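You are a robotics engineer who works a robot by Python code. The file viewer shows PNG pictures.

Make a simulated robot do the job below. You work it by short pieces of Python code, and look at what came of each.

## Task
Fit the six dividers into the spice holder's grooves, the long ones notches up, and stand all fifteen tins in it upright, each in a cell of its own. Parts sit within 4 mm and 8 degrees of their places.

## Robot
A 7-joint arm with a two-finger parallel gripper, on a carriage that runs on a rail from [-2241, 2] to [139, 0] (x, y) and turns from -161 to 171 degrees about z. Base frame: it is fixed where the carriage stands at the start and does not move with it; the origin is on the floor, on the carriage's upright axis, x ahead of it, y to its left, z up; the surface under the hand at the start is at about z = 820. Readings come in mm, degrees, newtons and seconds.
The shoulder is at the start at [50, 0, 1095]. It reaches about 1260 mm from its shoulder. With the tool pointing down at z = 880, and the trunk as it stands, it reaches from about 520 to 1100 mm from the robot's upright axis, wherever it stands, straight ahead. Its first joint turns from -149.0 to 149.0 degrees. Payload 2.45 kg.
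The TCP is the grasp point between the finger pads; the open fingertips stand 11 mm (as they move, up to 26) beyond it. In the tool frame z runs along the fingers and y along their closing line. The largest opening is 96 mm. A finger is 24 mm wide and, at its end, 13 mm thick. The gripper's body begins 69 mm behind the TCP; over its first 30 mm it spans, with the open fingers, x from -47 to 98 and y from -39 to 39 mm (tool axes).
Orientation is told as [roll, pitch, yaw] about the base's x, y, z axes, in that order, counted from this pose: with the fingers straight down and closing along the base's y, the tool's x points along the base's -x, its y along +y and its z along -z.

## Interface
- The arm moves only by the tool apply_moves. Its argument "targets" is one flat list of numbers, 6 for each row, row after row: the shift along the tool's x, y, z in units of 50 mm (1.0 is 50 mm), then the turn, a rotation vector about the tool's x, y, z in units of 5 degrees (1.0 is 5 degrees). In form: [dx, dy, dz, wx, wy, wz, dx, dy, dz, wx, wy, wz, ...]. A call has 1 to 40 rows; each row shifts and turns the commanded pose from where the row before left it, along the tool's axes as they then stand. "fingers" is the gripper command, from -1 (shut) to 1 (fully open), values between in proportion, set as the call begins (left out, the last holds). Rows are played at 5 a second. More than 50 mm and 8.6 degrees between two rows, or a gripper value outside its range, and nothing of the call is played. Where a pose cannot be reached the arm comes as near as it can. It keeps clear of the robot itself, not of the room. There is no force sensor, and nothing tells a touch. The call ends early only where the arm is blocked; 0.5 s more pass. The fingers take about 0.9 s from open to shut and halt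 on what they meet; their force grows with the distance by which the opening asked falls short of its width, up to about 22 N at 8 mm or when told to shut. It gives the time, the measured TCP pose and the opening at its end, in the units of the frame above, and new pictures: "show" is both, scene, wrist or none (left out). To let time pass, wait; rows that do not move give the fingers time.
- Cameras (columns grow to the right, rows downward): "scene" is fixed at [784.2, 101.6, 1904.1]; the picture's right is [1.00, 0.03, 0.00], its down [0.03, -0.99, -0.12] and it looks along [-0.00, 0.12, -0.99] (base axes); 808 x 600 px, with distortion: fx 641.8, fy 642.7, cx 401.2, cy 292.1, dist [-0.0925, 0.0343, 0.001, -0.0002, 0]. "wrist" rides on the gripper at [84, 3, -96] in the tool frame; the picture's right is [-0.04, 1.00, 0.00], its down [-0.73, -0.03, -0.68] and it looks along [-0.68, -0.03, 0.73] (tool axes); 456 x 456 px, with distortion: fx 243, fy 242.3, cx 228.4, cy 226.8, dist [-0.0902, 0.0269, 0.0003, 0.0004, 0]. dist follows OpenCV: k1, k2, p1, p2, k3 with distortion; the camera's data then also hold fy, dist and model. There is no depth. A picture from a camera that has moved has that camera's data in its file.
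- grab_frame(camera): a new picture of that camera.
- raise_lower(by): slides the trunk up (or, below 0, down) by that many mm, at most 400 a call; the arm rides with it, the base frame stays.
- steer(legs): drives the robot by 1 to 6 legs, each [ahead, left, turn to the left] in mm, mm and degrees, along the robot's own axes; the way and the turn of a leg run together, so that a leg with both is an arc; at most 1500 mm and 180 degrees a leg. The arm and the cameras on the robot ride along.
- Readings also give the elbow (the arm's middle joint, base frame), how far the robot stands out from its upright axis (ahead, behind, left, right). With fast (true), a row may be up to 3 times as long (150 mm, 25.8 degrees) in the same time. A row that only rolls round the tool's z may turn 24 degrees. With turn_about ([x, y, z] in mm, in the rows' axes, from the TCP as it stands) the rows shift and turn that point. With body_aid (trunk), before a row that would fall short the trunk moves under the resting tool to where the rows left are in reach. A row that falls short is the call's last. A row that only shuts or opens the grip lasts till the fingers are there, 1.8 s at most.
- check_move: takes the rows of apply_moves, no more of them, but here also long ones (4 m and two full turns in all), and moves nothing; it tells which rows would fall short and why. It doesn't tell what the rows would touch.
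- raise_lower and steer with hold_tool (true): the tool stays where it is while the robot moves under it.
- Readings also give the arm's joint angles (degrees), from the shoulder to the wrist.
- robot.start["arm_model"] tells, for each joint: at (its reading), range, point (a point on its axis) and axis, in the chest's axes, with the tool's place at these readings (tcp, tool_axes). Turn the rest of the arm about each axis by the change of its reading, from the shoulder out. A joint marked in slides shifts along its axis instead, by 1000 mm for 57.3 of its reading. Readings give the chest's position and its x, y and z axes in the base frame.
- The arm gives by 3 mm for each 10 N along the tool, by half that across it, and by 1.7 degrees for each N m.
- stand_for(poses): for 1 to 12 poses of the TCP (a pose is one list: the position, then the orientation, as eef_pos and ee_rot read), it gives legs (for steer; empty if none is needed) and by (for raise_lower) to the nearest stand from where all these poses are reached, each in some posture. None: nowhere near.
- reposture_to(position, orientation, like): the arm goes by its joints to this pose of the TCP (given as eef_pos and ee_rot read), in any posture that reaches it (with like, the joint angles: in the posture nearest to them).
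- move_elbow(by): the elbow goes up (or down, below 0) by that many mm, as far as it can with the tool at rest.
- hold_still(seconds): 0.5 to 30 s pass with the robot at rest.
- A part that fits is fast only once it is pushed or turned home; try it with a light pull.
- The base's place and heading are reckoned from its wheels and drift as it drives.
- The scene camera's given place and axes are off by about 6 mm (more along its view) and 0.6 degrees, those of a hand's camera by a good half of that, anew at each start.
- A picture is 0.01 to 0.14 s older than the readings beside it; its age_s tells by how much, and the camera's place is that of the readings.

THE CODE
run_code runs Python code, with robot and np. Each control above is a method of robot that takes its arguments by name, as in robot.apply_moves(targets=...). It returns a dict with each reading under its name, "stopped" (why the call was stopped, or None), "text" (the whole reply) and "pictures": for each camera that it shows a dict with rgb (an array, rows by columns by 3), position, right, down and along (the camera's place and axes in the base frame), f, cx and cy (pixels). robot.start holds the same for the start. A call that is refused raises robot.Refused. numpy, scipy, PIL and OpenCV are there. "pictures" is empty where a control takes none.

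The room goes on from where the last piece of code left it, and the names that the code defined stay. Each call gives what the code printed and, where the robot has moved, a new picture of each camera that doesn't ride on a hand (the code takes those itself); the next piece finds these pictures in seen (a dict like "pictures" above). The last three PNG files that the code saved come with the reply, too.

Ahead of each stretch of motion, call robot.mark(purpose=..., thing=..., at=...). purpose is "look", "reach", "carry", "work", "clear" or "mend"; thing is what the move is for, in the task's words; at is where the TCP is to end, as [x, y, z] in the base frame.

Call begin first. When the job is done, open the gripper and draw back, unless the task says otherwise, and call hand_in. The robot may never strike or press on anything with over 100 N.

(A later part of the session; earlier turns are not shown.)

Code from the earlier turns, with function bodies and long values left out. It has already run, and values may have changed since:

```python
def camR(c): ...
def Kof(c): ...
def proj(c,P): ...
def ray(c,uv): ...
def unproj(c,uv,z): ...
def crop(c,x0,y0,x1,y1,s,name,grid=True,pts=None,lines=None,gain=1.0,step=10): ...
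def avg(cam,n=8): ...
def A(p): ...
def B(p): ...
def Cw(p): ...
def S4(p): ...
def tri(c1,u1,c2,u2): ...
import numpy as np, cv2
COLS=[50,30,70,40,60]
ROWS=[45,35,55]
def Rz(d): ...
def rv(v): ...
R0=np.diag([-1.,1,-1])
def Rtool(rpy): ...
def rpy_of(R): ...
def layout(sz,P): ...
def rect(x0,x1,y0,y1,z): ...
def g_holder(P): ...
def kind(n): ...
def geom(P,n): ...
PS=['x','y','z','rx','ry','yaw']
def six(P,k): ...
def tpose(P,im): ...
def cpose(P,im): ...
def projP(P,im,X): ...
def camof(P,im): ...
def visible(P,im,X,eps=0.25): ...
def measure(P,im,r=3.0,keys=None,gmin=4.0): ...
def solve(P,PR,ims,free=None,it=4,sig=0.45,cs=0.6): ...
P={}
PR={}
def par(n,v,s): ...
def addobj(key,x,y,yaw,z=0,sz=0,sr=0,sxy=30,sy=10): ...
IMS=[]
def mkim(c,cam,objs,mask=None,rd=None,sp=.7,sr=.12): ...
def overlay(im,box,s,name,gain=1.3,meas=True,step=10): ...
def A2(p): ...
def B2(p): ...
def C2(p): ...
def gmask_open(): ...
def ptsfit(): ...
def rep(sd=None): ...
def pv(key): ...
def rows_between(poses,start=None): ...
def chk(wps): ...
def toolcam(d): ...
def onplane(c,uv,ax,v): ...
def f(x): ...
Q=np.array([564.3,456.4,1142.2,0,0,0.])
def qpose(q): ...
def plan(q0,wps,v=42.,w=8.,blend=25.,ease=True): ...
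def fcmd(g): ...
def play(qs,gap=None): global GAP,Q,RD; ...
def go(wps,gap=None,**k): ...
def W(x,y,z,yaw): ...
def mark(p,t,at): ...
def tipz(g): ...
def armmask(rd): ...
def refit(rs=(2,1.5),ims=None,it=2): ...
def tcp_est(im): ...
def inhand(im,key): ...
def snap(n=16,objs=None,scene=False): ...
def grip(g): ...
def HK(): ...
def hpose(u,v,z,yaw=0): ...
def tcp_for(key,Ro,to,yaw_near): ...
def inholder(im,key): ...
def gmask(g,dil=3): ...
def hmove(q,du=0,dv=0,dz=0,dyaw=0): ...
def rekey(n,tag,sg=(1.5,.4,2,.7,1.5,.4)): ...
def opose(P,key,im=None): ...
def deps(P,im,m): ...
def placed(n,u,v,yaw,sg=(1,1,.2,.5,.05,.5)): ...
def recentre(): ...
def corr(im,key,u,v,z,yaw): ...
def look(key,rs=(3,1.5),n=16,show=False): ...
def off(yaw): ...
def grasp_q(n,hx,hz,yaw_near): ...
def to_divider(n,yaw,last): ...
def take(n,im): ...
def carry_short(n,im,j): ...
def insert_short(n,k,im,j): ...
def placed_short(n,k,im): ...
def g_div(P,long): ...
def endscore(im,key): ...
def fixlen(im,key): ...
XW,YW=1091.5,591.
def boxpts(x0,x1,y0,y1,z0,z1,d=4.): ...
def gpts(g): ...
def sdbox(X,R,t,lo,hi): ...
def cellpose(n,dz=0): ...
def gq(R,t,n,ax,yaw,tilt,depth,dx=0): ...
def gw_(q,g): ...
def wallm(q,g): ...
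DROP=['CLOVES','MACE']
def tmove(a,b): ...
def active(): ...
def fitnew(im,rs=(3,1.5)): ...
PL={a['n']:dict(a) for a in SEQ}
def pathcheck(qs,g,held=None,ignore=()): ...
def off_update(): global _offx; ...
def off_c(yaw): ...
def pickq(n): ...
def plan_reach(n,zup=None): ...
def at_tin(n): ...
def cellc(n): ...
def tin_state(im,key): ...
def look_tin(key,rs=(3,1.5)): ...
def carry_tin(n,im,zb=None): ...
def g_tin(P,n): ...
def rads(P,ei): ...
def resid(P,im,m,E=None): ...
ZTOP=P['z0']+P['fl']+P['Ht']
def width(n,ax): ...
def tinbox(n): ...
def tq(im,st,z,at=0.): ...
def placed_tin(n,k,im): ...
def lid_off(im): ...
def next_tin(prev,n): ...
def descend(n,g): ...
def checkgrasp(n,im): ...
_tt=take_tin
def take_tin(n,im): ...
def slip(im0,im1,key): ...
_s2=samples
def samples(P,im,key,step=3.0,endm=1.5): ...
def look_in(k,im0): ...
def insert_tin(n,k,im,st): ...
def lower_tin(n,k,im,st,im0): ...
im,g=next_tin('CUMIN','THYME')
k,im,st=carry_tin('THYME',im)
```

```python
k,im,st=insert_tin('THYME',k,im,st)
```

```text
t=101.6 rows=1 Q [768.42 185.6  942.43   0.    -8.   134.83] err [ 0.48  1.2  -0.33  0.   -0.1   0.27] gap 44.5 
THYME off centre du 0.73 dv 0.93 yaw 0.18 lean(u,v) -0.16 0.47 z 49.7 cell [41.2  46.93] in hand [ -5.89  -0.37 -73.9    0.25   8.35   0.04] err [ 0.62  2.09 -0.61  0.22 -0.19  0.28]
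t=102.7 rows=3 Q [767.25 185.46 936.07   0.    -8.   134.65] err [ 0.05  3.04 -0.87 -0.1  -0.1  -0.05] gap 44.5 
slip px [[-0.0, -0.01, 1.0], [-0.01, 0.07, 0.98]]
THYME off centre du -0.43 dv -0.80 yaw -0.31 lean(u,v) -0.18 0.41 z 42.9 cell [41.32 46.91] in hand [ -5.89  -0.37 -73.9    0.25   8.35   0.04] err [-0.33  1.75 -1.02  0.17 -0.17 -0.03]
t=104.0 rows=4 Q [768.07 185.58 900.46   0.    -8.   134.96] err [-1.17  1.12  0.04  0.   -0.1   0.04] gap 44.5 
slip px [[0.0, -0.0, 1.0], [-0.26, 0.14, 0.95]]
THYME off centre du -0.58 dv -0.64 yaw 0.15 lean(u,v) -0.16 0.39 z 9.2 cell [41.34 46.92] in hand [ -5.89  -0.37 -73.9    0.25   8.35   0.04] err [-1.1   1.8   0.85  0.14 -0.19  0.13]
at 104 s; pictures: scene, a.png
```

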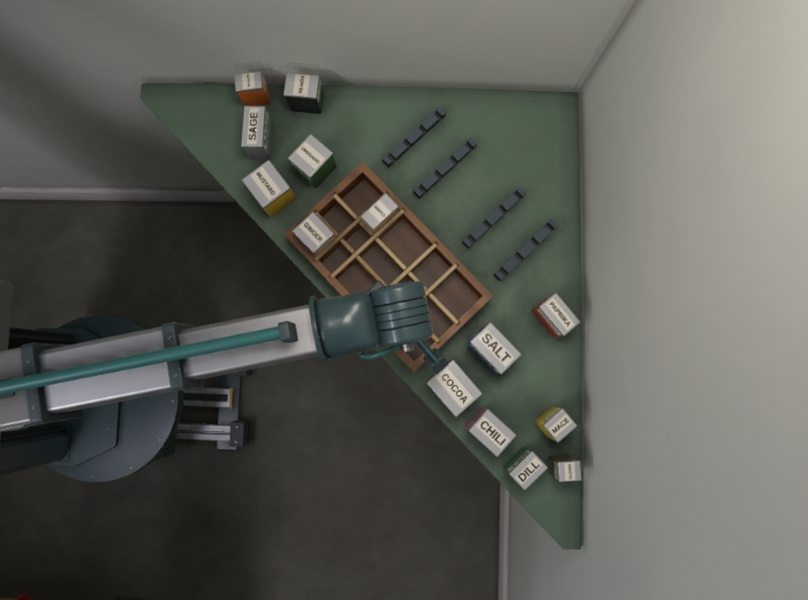

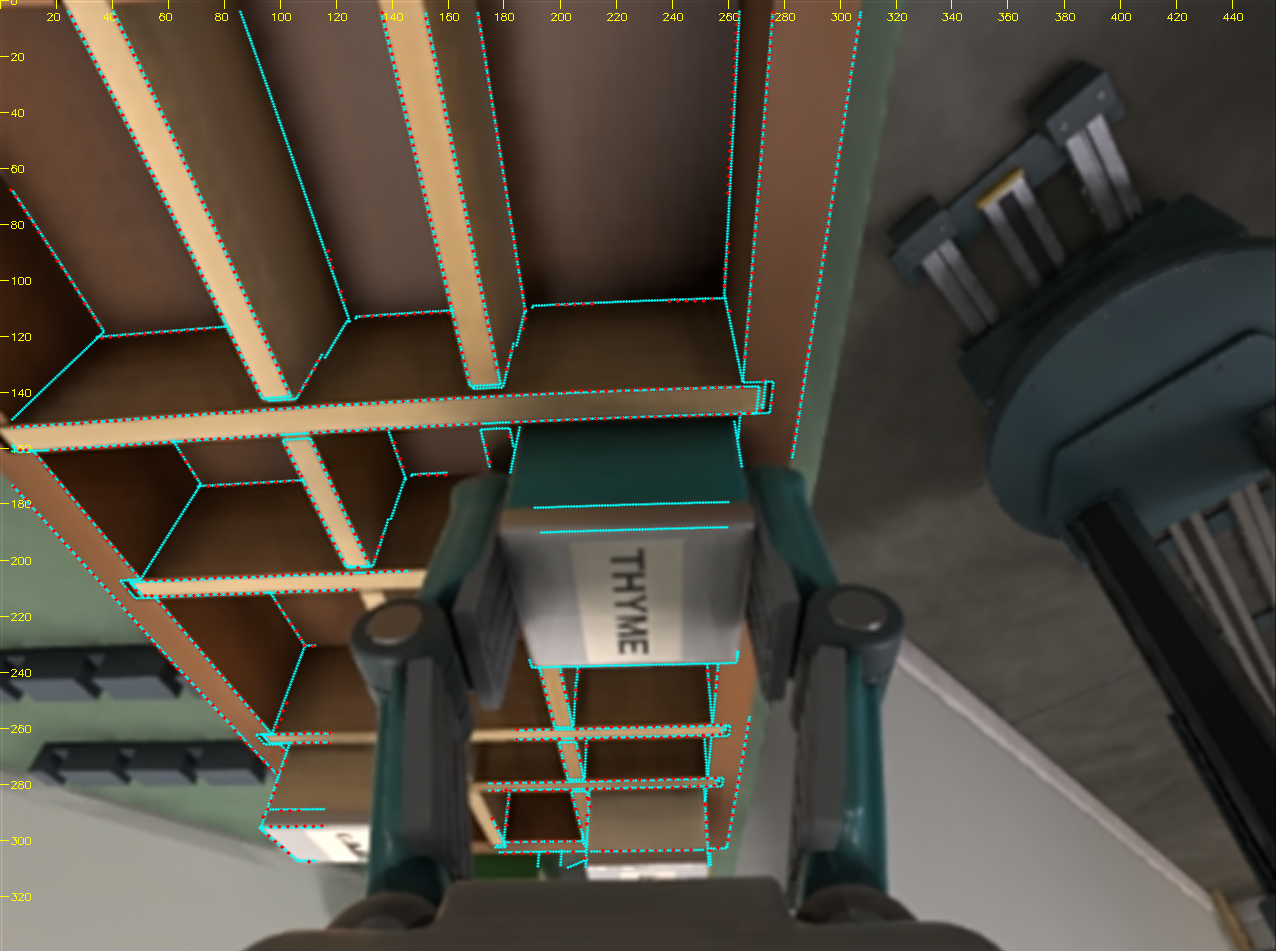

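```python
placed_tin('THYME',k,im)
im,g=next_tin('THYME','PEPPER')
```

```text
one call 71 {'wall': 10.4, 'THYME': 12.5, 'PEPPER': 7.7, 'SAFFRON': 14.5}
t=105.2 rows=1 Q [768.07 185.58 900.46   0.    -8.   134.96] err [-0.27  1.32 -0.66  0.   -0.1   0.04] gap 71.1 
t=108.3 rows=13 Q [613.55 545.11 921.59   0.   -16.    85.42] err [-2.15  2.59 -2.39 -0.1   0.1  -0.02] gap 71.1 
PEPPER in hand [ -16.11    0.87 -101.37    0.33   16.1     0.32] err [-1.11  2.07 -1.61 -0.25 -0.1  -0.13]
stands out 669.0 573.0 model 669.2 575.2 wall margin at grip 10.464613176961507
at 108 s; pictures: scene, c.png
```

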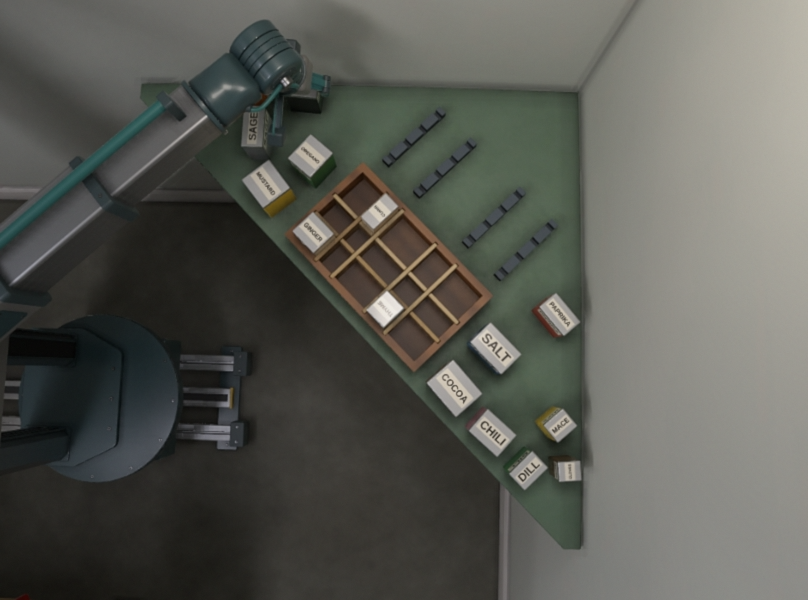

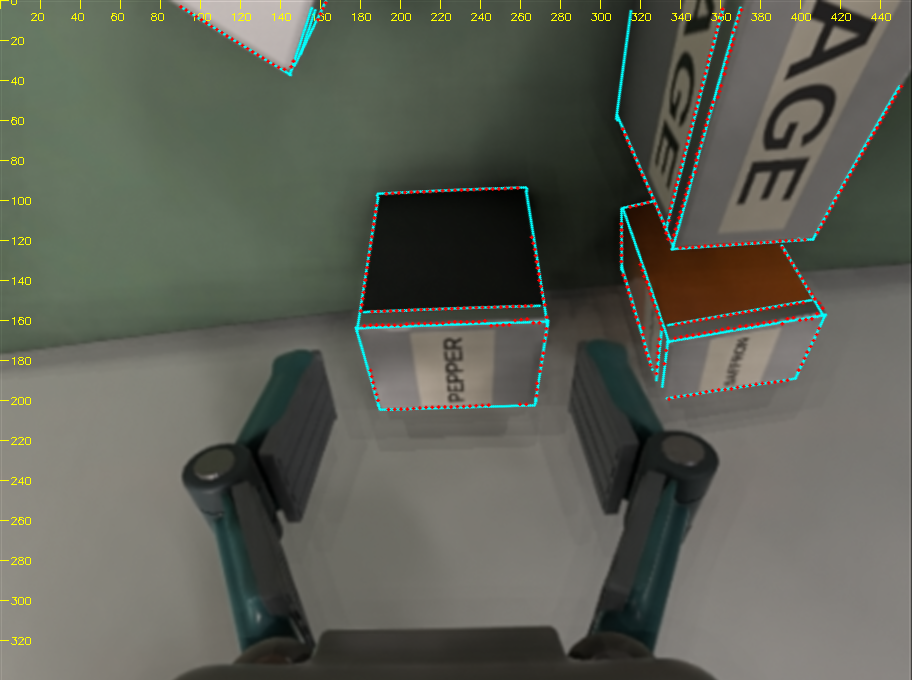

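```python
im=descend('PEPPER',g); checkgrasp('PEPPER',im); print(RD['stands out'])
k,im,st=carry_tin('PEPPER',im)
```

```text
t=109.4 rows=3 Q [613.58 550.44 892.47   0.   -16.    85.53] err [-0.48  1.96 -0.47  0.   -0.2   0.07] gap 71.1 
PEPPER in hand [-13.93   0.6  -73.99   0.39  16.02   0.49] err [-0.87  2.3   0.61 -0.26 -0.02 -0.14]
[670.0, 2451.0, 578.0, 219.0]
t=110.5 rows=1 Q [613.58 550.44 892.47   0.   -16.    85.53] err [-0.98  1.86  0.03  0.1  -0.2  -0.03] gap 55.3 
{'wall': 10.2, 'holder': 4.5, 'CUMIN': 14.6}
t=114.3 rows=16 Q [841.43 255.68 945.43   0.   -16.   135.02] err [ 0.57  0.72 -1.23  0.2  -0.2   0.18] gap 55.3 
PEPPER off centre du -0.89 dv 0.95 yaw 0.26 lean(u,v) 0.35 -0.00 z 51.8 cell [41.5  57.37] in hand [-13.36  -0.54 -73.67  -0.12  15.91   0.01] err [-0.52  1.98 -1.    0.12 -0.26  0.23]
at 114 s; pictures: scene, c.png, a.png
```

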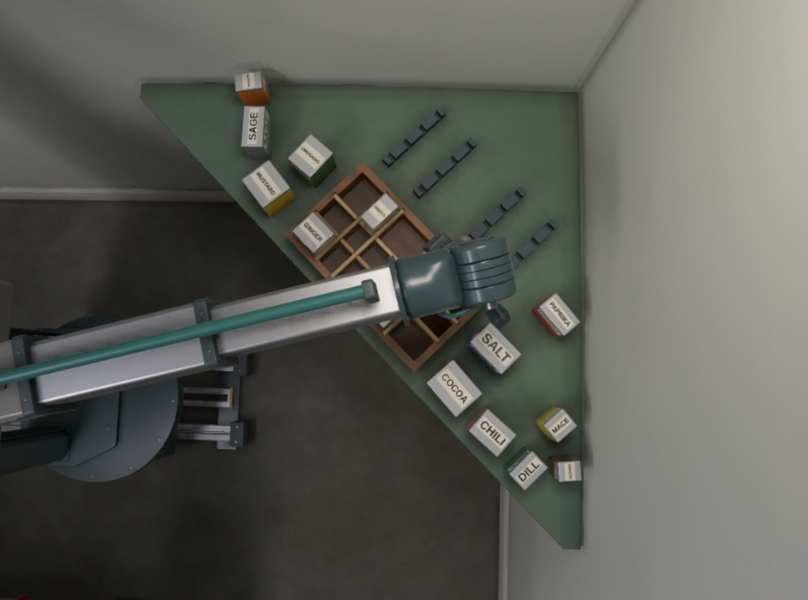

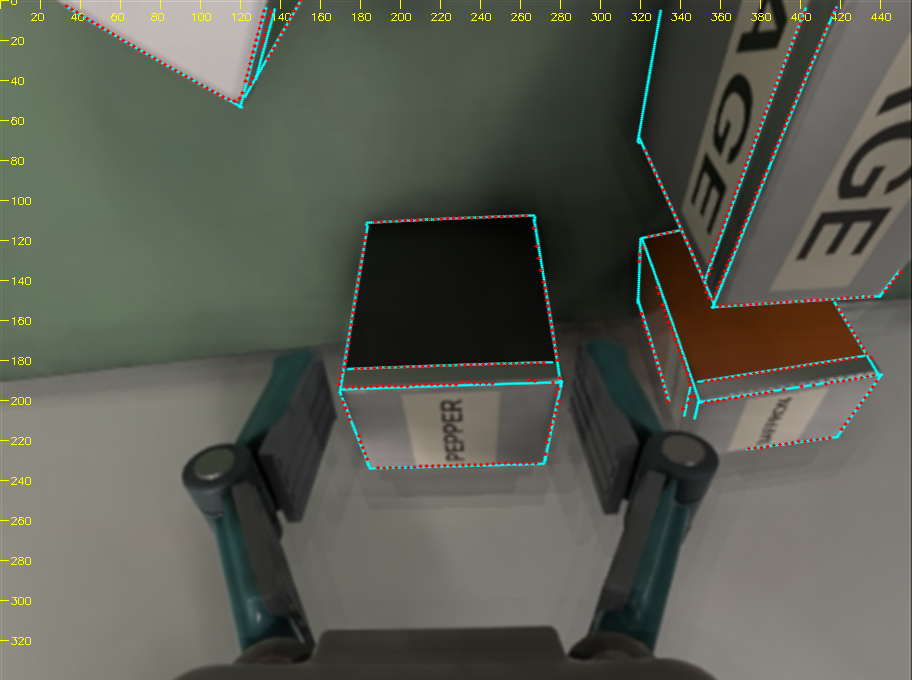

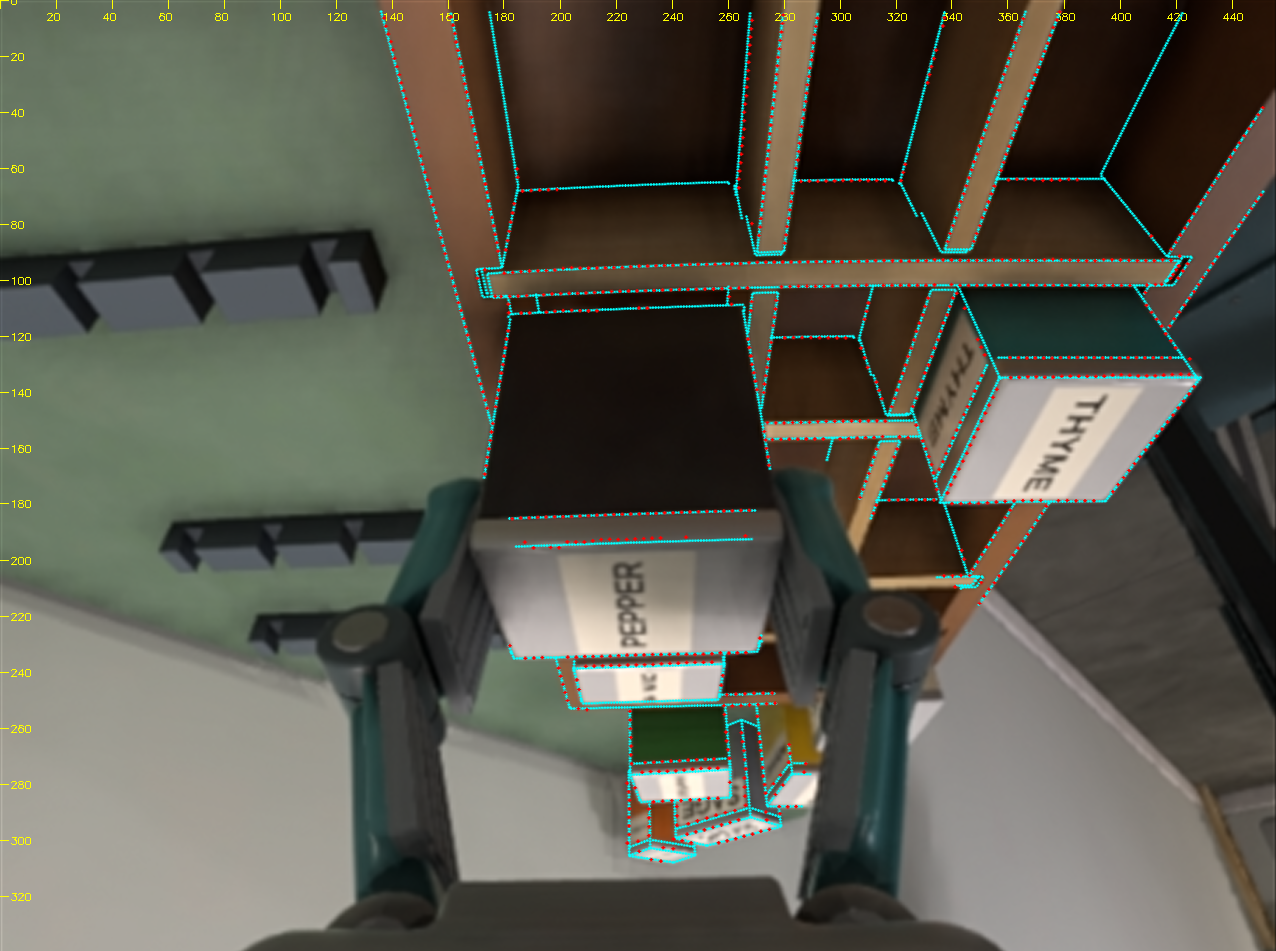

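```python
k,im,st=insert_tin('PEPPER',k,im,st)
assert st[0][2]<10.5
placed_tin('PEPPER',k,im)
im,g=next_tin('PEPPER','COCOA')
```

```text
t=115.2 rows=3 Q [841.39 254.38 936.94   0.   -16.   134.76] err [-0.49  2.12 -1.44  0.1  -0.1  -0.06] gap 55.3 
slip px [[0.0, 0.02, 1.0], [-0.11, -0.17, 0.98]]
PEPPER off centre du -0.25 dv 0.09 yaw -0.26 lean(u,v) 0.35 0.05 z 43.2 cell [41.56 57.37] in hand [-13.36  -0.54 -73.67  -0.12  15.91   0.01] err [-0.6   2.18 -1.13  0.18 -0.26 -0.04]
t=116.5 rows=4 Q [841.42 254.21 901.06   0.   -16.   135.02] err [ 0.78  1.49 -0.76  0.   -0.1  -0.32] gap 55.3 
slip px [[0.0, -0.02, 0.99], [-0.34, -0.15, 0.99]]
PEPPER off centre du -0.01 dv 0.64 yaw -0.21 lean(u,v) 0.31 -0.09 z 8.6 cell [41.57 57.4 ] in hand [-13.36  -0.54 -73.67  -0.12  15.91   0.01] err [-0.24  2.48  0.09  0.03 -0.22 -0.21]
one call 71 {'wall': 99.0, 'COCOA': 7.7, 'PEPPER': 6.3}
t=117.3 rows=1 Q [841.42 254.21 901.06   0.   -16.   135.02] err [ 0.18  1.79 -0.96  0.   -0.1   0.08] gap 71.2 
t=119.6 rows=9 Q [874.59  70.18 890.06   0.     0.   131.96] err [ 1.31  1.02 -1.06  0.1   0.   -0.06] gap 71.2 
COCOA in hand [ -0.28   0.79 -71.25   0.21   0.03 179.85] err [-0.07  2.47 -0.69  0.21  0.02 -0.08]
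at 120 s; pictures: scene, a.png, c.png
```

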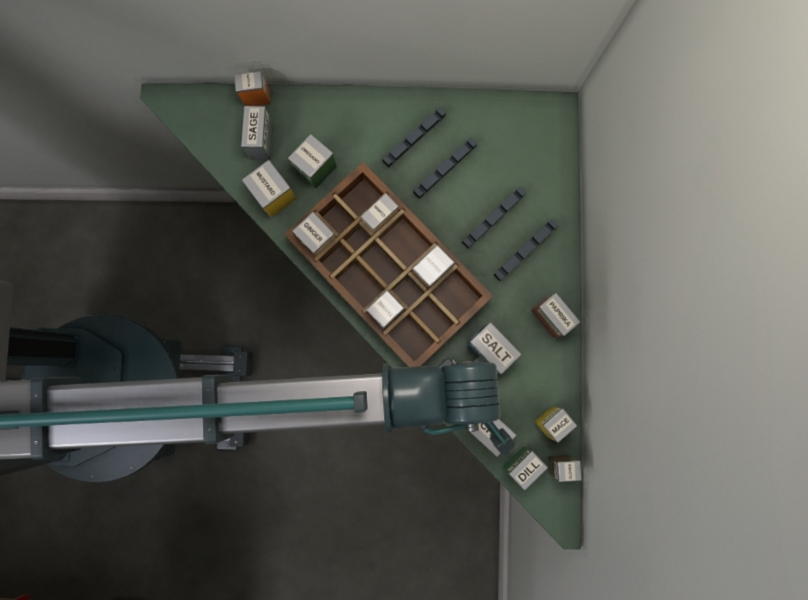

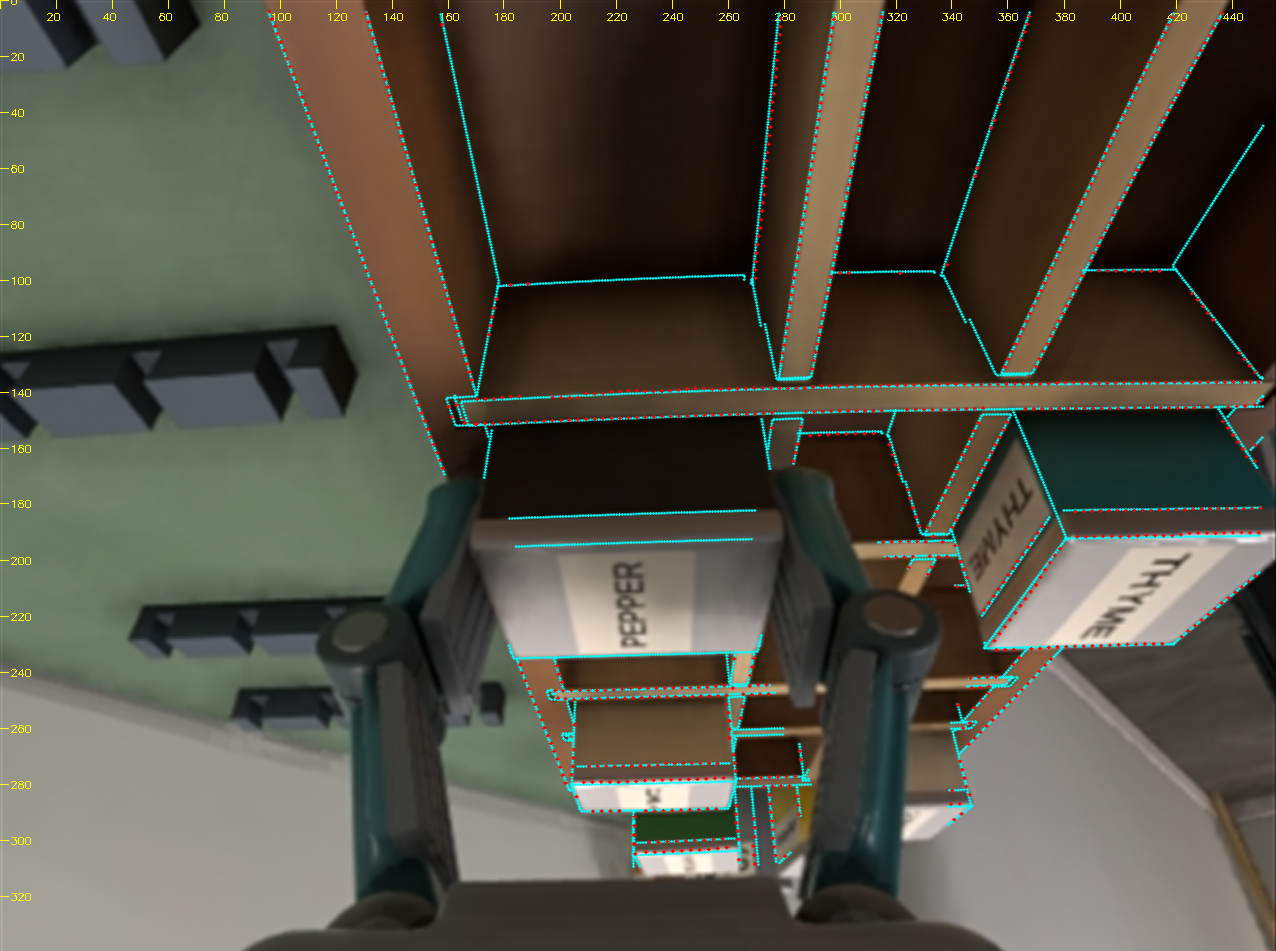

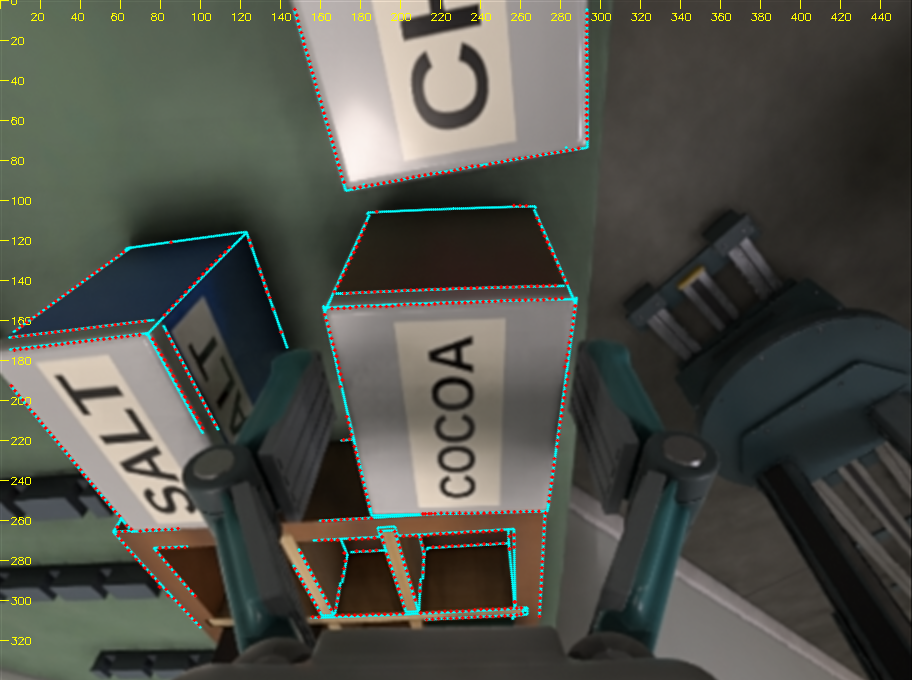

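```python
def carry_tin(n,im,zb=None):
    a=PL[n]; nm=n.lower()+' tin'; mark('reach',nm,Q); r=grip(0); w=width(n,a['ax']); assert w-4.5<r['finger_gap']<w+2, 'grip width'
    k=take_tin(n,im); c,_=cellc(n); off_update()
    for s in ('rx','ry'): PR[k+'.'+s]=(PR[k+'.'+s][0],.3)
    imc=snap(8); imc['contact']=1; fitnew(imc,(4,1.5))
    yo=(a['py']+45+pv(k)[5]); yo=round(yo/180)*180
    Ro,to=hpose(c[0],c[1],P['Hh']+4.5,yo); hov=tcp_for(k,Ro,to,a['py']); assert abs(hov[5]-a['py'])<3,hov
    hov[3]=0; hov[4]=Q[4]; hov[:3]=to-Rtool(hov[3:])@R0@pv(k)[:3]; hov-=off_c(hov[5])
    mark('carry',nm,hov-[0,0,44,0,0,0])
    zc=hov[2]-(P['z0']+P['Hh']+4.5)+(zb or ZTOP+16)
    up=Q.copy(); up[2]=zc; ov=hov.copy(); ov[2]=zc; wps=[up,ov,hov]
    wm=wallm(Q+off_c(Q[5]),w)
    if wm<14:
        X=gw_(Q,w); up[0 if XW-X[:,0].max()<YW-X[:,1].max() else 1]-=6
    qs=plan(Q,wps,v=38,blend=[14,11]); pc=pathcheck(qs,[w],held=n); print(pc)
    assert min(pc.values())>3.5,pc
    play(qs); im=snap(12); sl=slip(imc,im,k); print('slip since grip',sl.round(2).tolist())
    if np.abs(sl[0,:2]).max()>.35 or (sl[1,2]>.9 and np.abs(sl[1,:2]).max()>.6):
        imc['meas']=[m for m in imc['meas'] if m['key']!=k]
        for s in ('rx','ry'): PR[k+'.'+s]=(PR[k+'.'+s][0],.8)
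    fitnew(im,(5,3,1.5)); st=tin_state(im,k); overlay(im,(0,0,456,340),2.8,'a.png',gain=1.1,step=20)
    return k,im,st
checkgrasp('COCOA',im)
k,im,st=carry_tin('COCOA',im)
```

```text
t=120.8 rows=1 Q [874.59  70.18 890.06   0.     0.   131.96] err [ 1.21  0.92 -0.96  0.1   0.   -0.06] gap 55.0 
{'wall': 99.0, 'PEPPER': 6.9, 'holder': 4.3, 'CUMIN': 6.9}
t=123.7 rows=12 Q [791.89 304.08 941.82   0.     0.   135.04] err [-0.69  1.92 -1.72 -0.1   0.2  -0.24] gap 55.0 
slip since grip [[0.0, 0.0, 1.0], [-0.47, 0.01, 0.98]]
COCOA off centre du -0.28 dv -0.55 yaw -0.19 lean(u,v) 0.23 -0.17 z 50.6 cell [71.26 57.4 ] in hand [ -0.27  -0.52 -71.22   0.21   0.14 180.01] err [-1.32  1.59 -1.83  0.04 -0.09 -0.22]
at 124 s; pictures: scene, a.png
```

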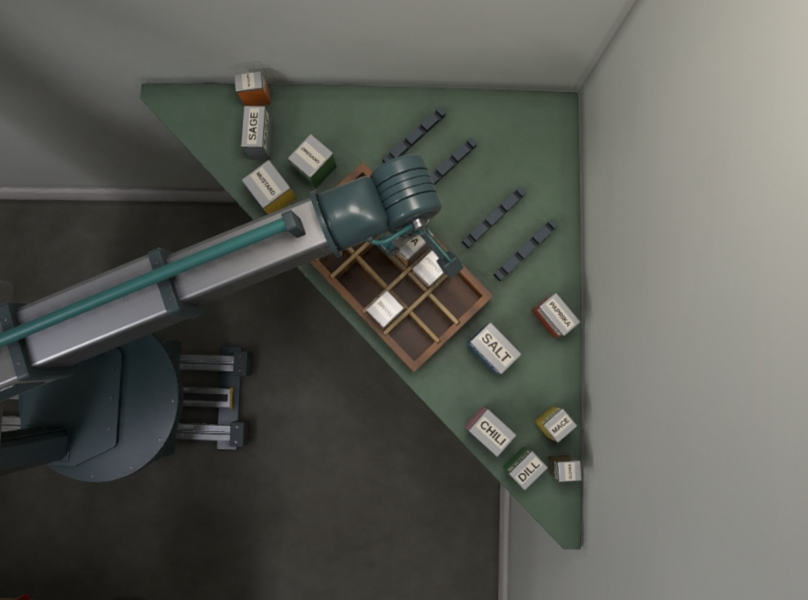

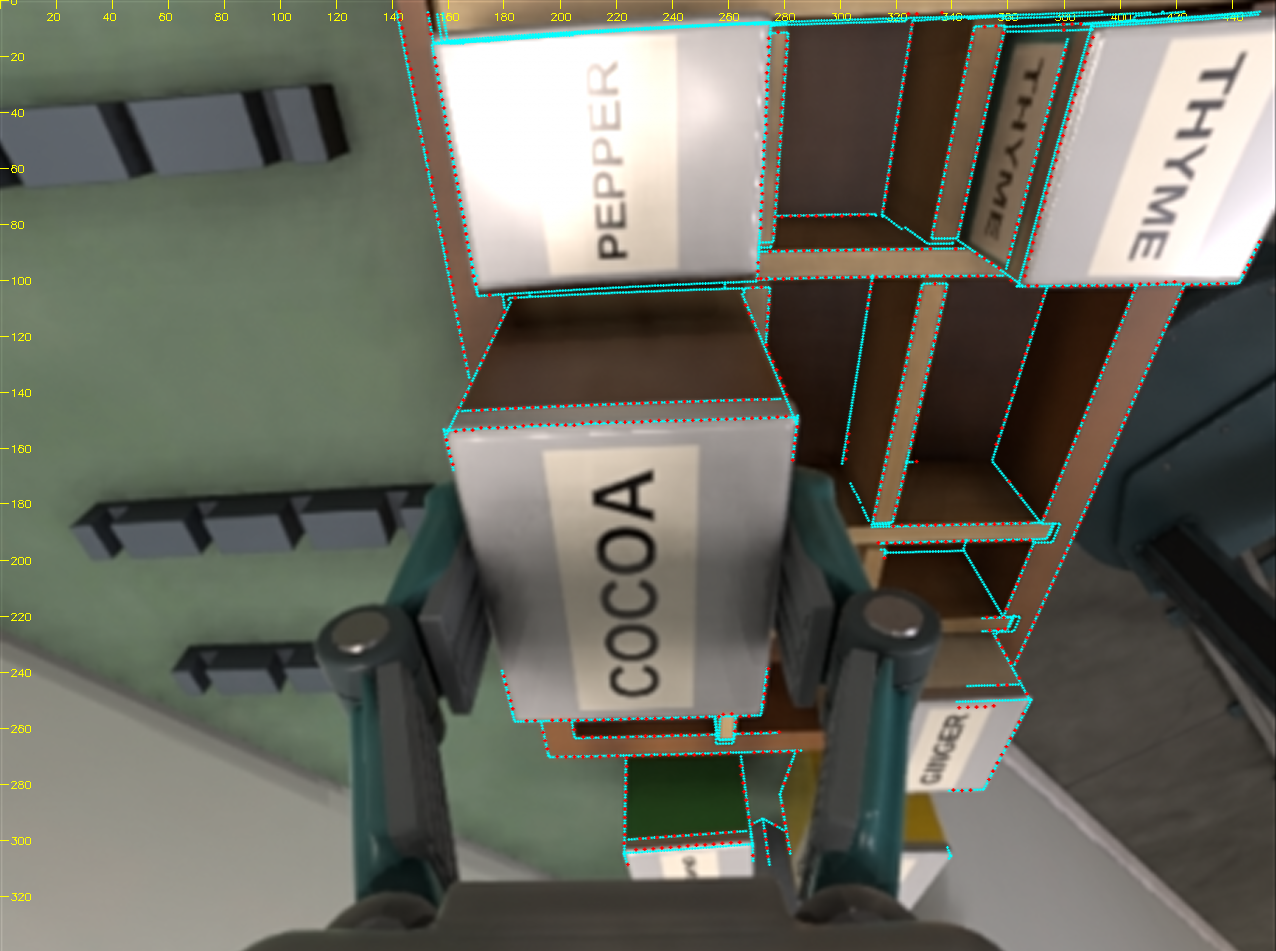

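```python
k,im,st=insert_tin('COCOA',k,im,st)
assert st[0][2]<10.5
placed_tin('COCOA',k,im)
im,g=next_tin('COCOA','OREGANO')
```

```text
t=124.9 rows=3 Q [792.47 304.27 934.52   0.     0.   135.23] err [-0.27  0.63 -0.72  0.    0.    0.07] gap 55.0 
slip px [[-0.0, -0.01, 1.0], [0.47, 0.0, 0.96]]
COCOA off centre du 0.41 dv -0.11 yaw 0.30 lean(u,v) 0.12 -0.24 z 44.3 cell [71.45 57.36] in hand [ -0.27  -0.52 -71.22   0.21   0.15 180.01] err [-1.15  1.16 -0.91 -0.04  0.02  0.07]
t=126.2 rows=4 Q [792.29 304.72 897.59   0.     0.   134.93] err [-1.79  0.68  1.21  0.1   0.1   0.37] gap 55.0 
slip px [[-0.02, -0.05, 1.0], [-2.39, -0.16, 0.49]]
COCOA off centre du -0.51 dv -0.17 yaw 0.26 lean(u,v) 0.21 -0.12 z 8.6 cell [71.28 57.35] in hand [ -0.27  -0.52 -71.22   0.21   0.15 180.01] err [-1.4   1.29  0.36  0.09 -0.07  0.33]
one call 71 {'wall': 99.0, 'COCOA': 7.7, 'OREGANO': 7.9, 'MUSTARD': 6.9}
t=127.0 rows=1 Q [792.29 304.72 897.59   0.     0.   134.93] err [-1.49  0.78 -1.09  0.1   0.1  -0.23] gap 70.5 
t=129.3 rows=9 Q [635.02 436.81 890.06   0.     0.   140.31] err [ 0.18  2.79 -0.56  0.3  -0.1  -0.21] gap 70.5 
OREGANO in hand [ -0.87   0.46 -71.76   0.16  -0.39 179.88] err [-0.8   2.22 -0.18  0.16 -0.39 -0.2 ]
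at 129 s; pictures: scene, a.png, c.png
```

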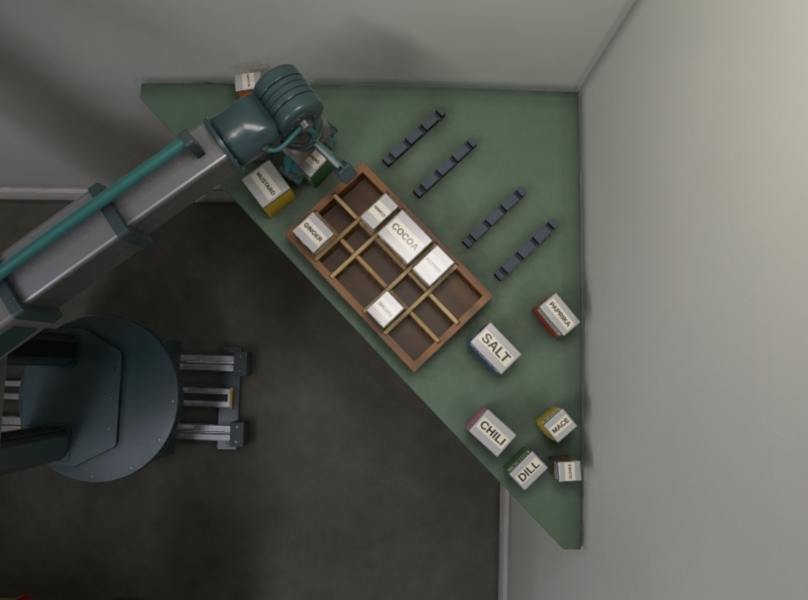

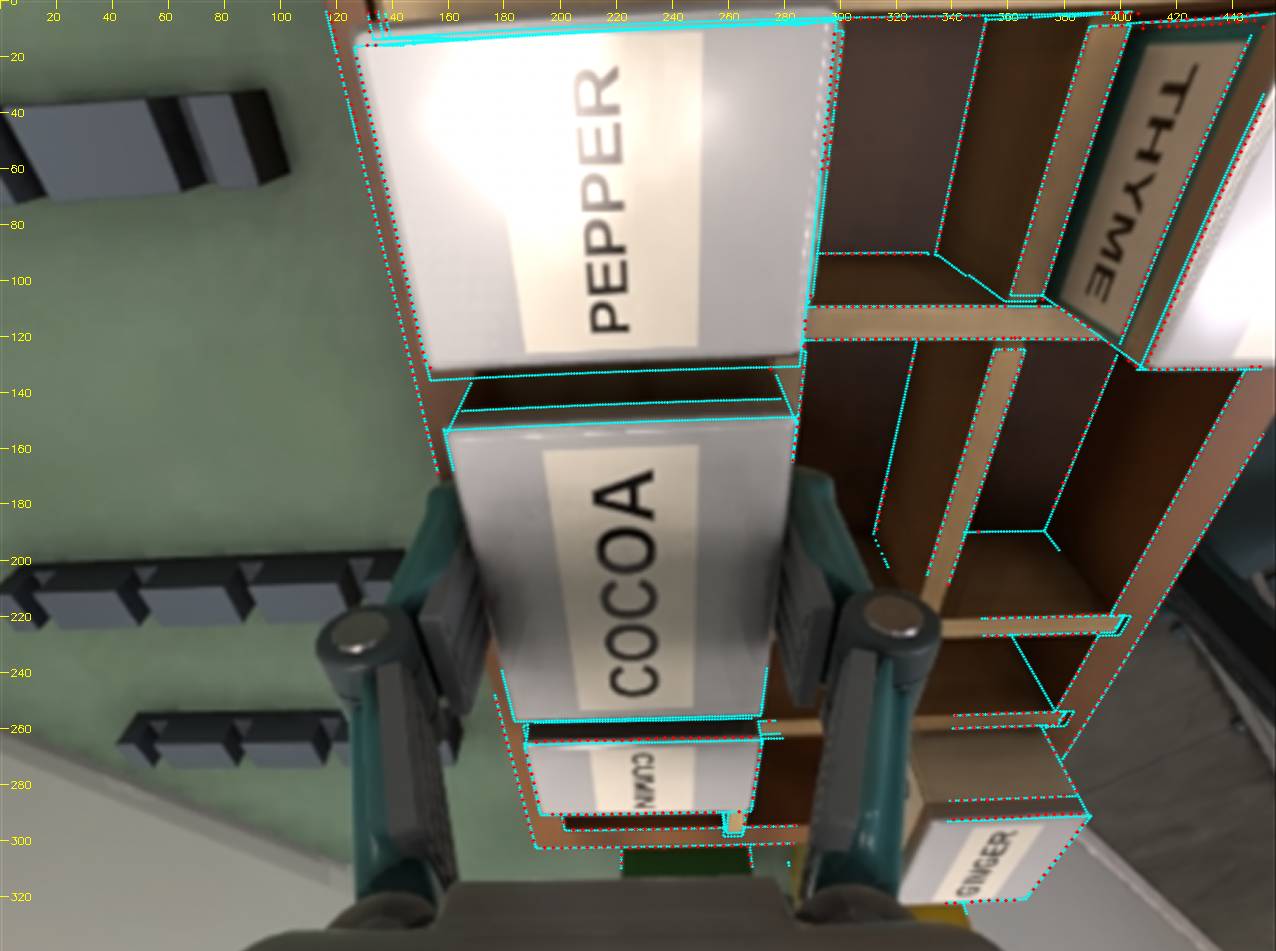

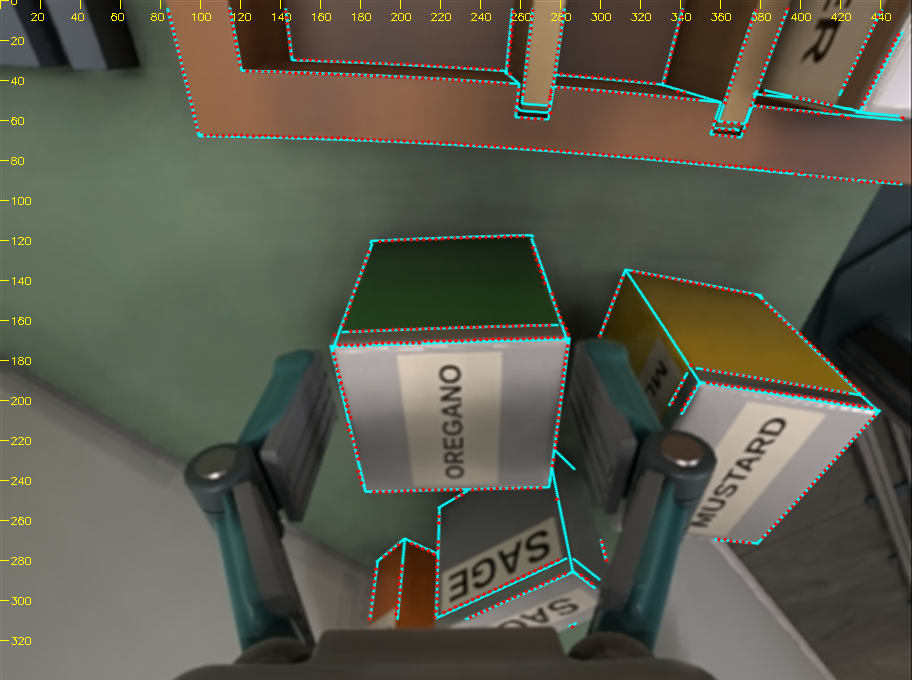

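```python
def forget(upto=None):
    for x in IMS[:upto]: x['meas']=[m for m in x['meas'] if '@in' not in m['key']]
    for d in ('L1','L2','SA','SB','SC','SD'):
        for s,g_ in zip(PS,(.35,.35,.3,.4,.1,.12)): kk=d+'@in.'+s; PR[kk]=(.7*P[kk]+.3*NOM[d][PS.index(s)],g_)
du_=layout(COLS,P)[2]; dv_=layout(ROWS,P)[2]
NOM={'L1':[0,dv_[0],0,0,0,0],'L2':[0,dv_[1],0,0,0,0],'SA':[du_[0],0,0,0,0,90],'SB':[du_[1],0,0,0,0,90],'SC':[du_[2],0,0,0,0,90],'SD':[du_[3],0,0,0,0,90]}
for d in NOM: print(d,pv(d+'@in')-NOM[d])
forget(-1)
_pt=placed_tin
def placed_tin(n,k,im): _pt(n,k,im); forget()
checkgrasp('OREGANO',im)
k,im,st=carry_tin('OREGANO',im)
```

```text
L1 [ 0.07 -0.03  0.07  0.04 -0.    0.06]
L2 [ 0.04 -0.05  0.04  0.64  0.01  0.  ]
SA [-0.32  0.11 -0.13  0.54 -0.    0.11]
SB [ 0.8  -0.18  0.38  0.45  0.04  0.01]
SC [ 0.3  -0.29  0.15 -0.12  0.02 -0.02]
SD [-0.19  0.17 -0.55 -0.24  0.   -0.09]
t=130.7 rows=1 Q [635.02 436.81 890.06   0.     0.   140.31] err [ 0.18  2.69 -0.46 -0.1   0.1  -0.21] gap 55.5 
{'wall': 99.0, 'CUMIN': 8.5, 'holder': 4.2}
t=132.8 rows=8 Q [716.84 379.2  942.07   0.     0.   134.97] err [-0.34  0.1  -0.67  0.   -0.2  -0.07] gap 55.5 
slip since grip [[-0.01, -0.01, 1.0], [-4.26, 0.13, 0.62]]
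OREGANO off centre du 0.98 dv 0.54 yaw -0.02 lean(u,v) 0.27 -0.62 z 52.1 cell [51.76 57.46] in hand [ -0.07  -0.63 -71.58   0.55  -0.16 180.02] err [ 0.51  0.8  -0.28 -0.07 -0.43  0.01]
at 133 s; pictures: scene, a.png
```

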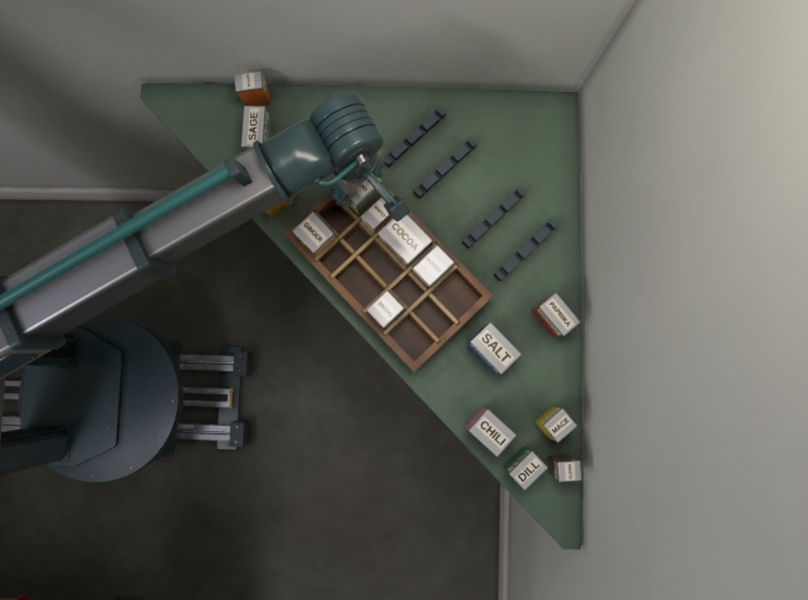

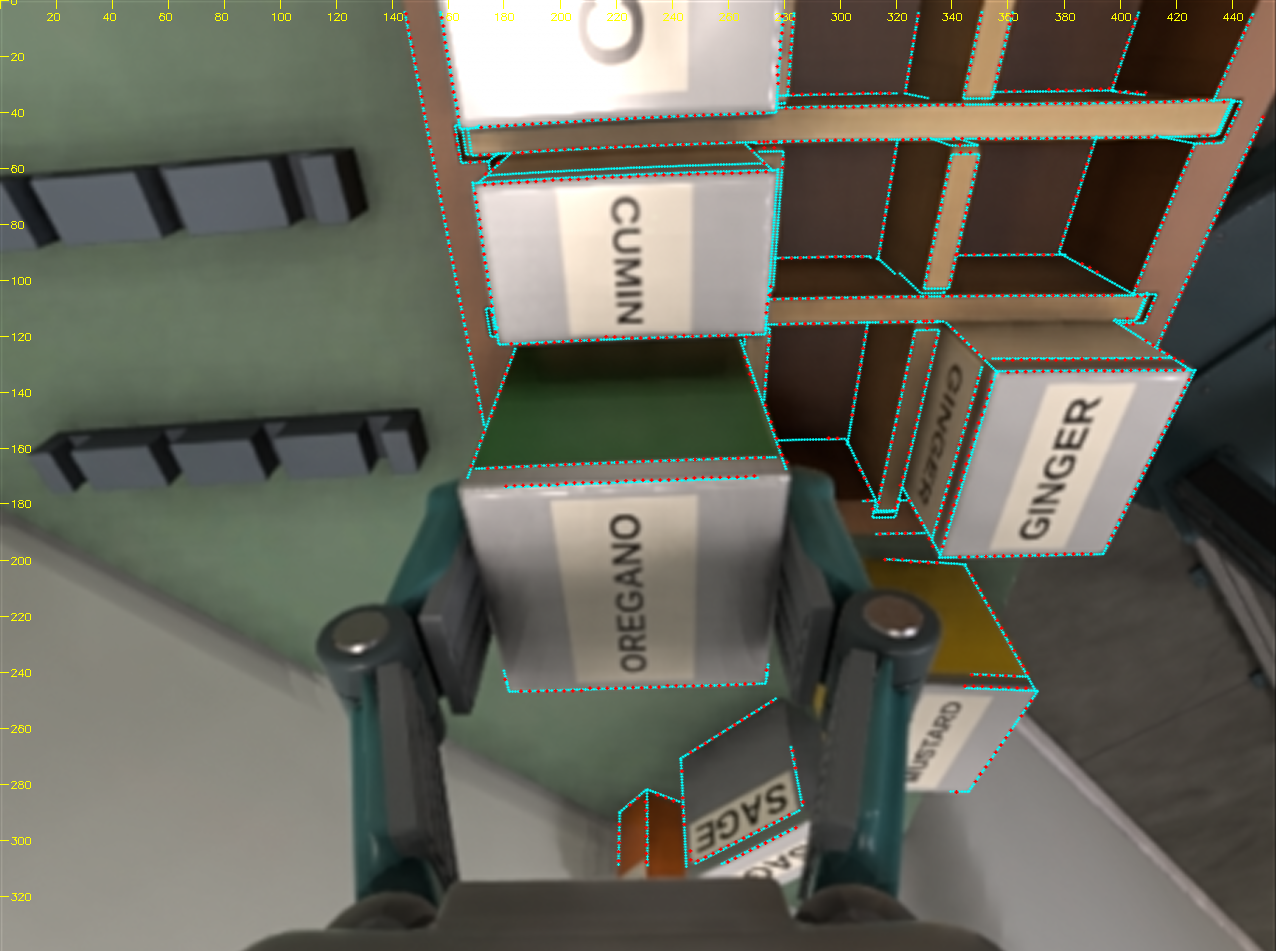

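```python
k,im,st=insert_tin('OREGANO',k,im,st)
assert st[0][2]<10.5
placed_tin('OREGANO',k,im)
im,g=next_tin('OREGANO','SAFFRON')
```

```text
t=133.8 rows=3 Q [715.77 379.51 933.33   0.     0.   134.99] err [ 0.53  0.69 -0.83  0.   -0.2  -0.09] gap 55.5 
slip px [[-0.0, 0.0, 1.0], [0.12, -0.01, 0.98]]
OREGANO off centre du -0.59 dv 0.29 yaw -0.02 lean(u,v) 0.26 -0.57 z 43.4 cell [51.69 57.43] in hand [ -0.07  -0.63 -71.58   0.55  -0.16 180.02] err [ 0.31  1.51 -0.25 -0.02 -0.42 -0.01]
t=134.9 rows=4 Q [716.05 379.07 897.29   0.     0.   135.01] err [-0.55  1.23  0.61  0.   -0.2  -0.01] gap 55.5 
slip px [[-0.03, 0.03, 1.0], [-13.24, 6.85, 0.36]]
OREGANO off centre du -0.76 dv 0.38 yaw -0.02 lean(u,v) 0.23 -0.58 z 9.0 cell [51.74 57.42] in hand [ -0.07  -0.63 -71.58   0.55  -0.16 180.02] err [-0.04  2.13  1.46 -0.02 -0.39 -0.03]
two calls 66 {'wall': 7.7, 'OREGANO': 4.0, 'SAFFRON': 10.0}
{'wall': 99.0, 'OREGANO': 4.0, 'holder': 13.1}
Traceback (most recent call last):
  File "code58", line 5, in <module>
    im,g=next_tin('OREGANO','SAFFRON')
         ~~~~~~~~^^^^^^^^^^^^^^^^^^^^^
  File "code46", line 20, in next_tin
    q1=plan(Q,[up],v=30); pc=pathcheck(q1,[grel]); print(pc); assert min(pc.values())>lim-.5
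                                                                     ^^^^^^^^^^^^^^^^^^^^^^^
AssertionError
at 135 s; pictures: scene, a.png
```

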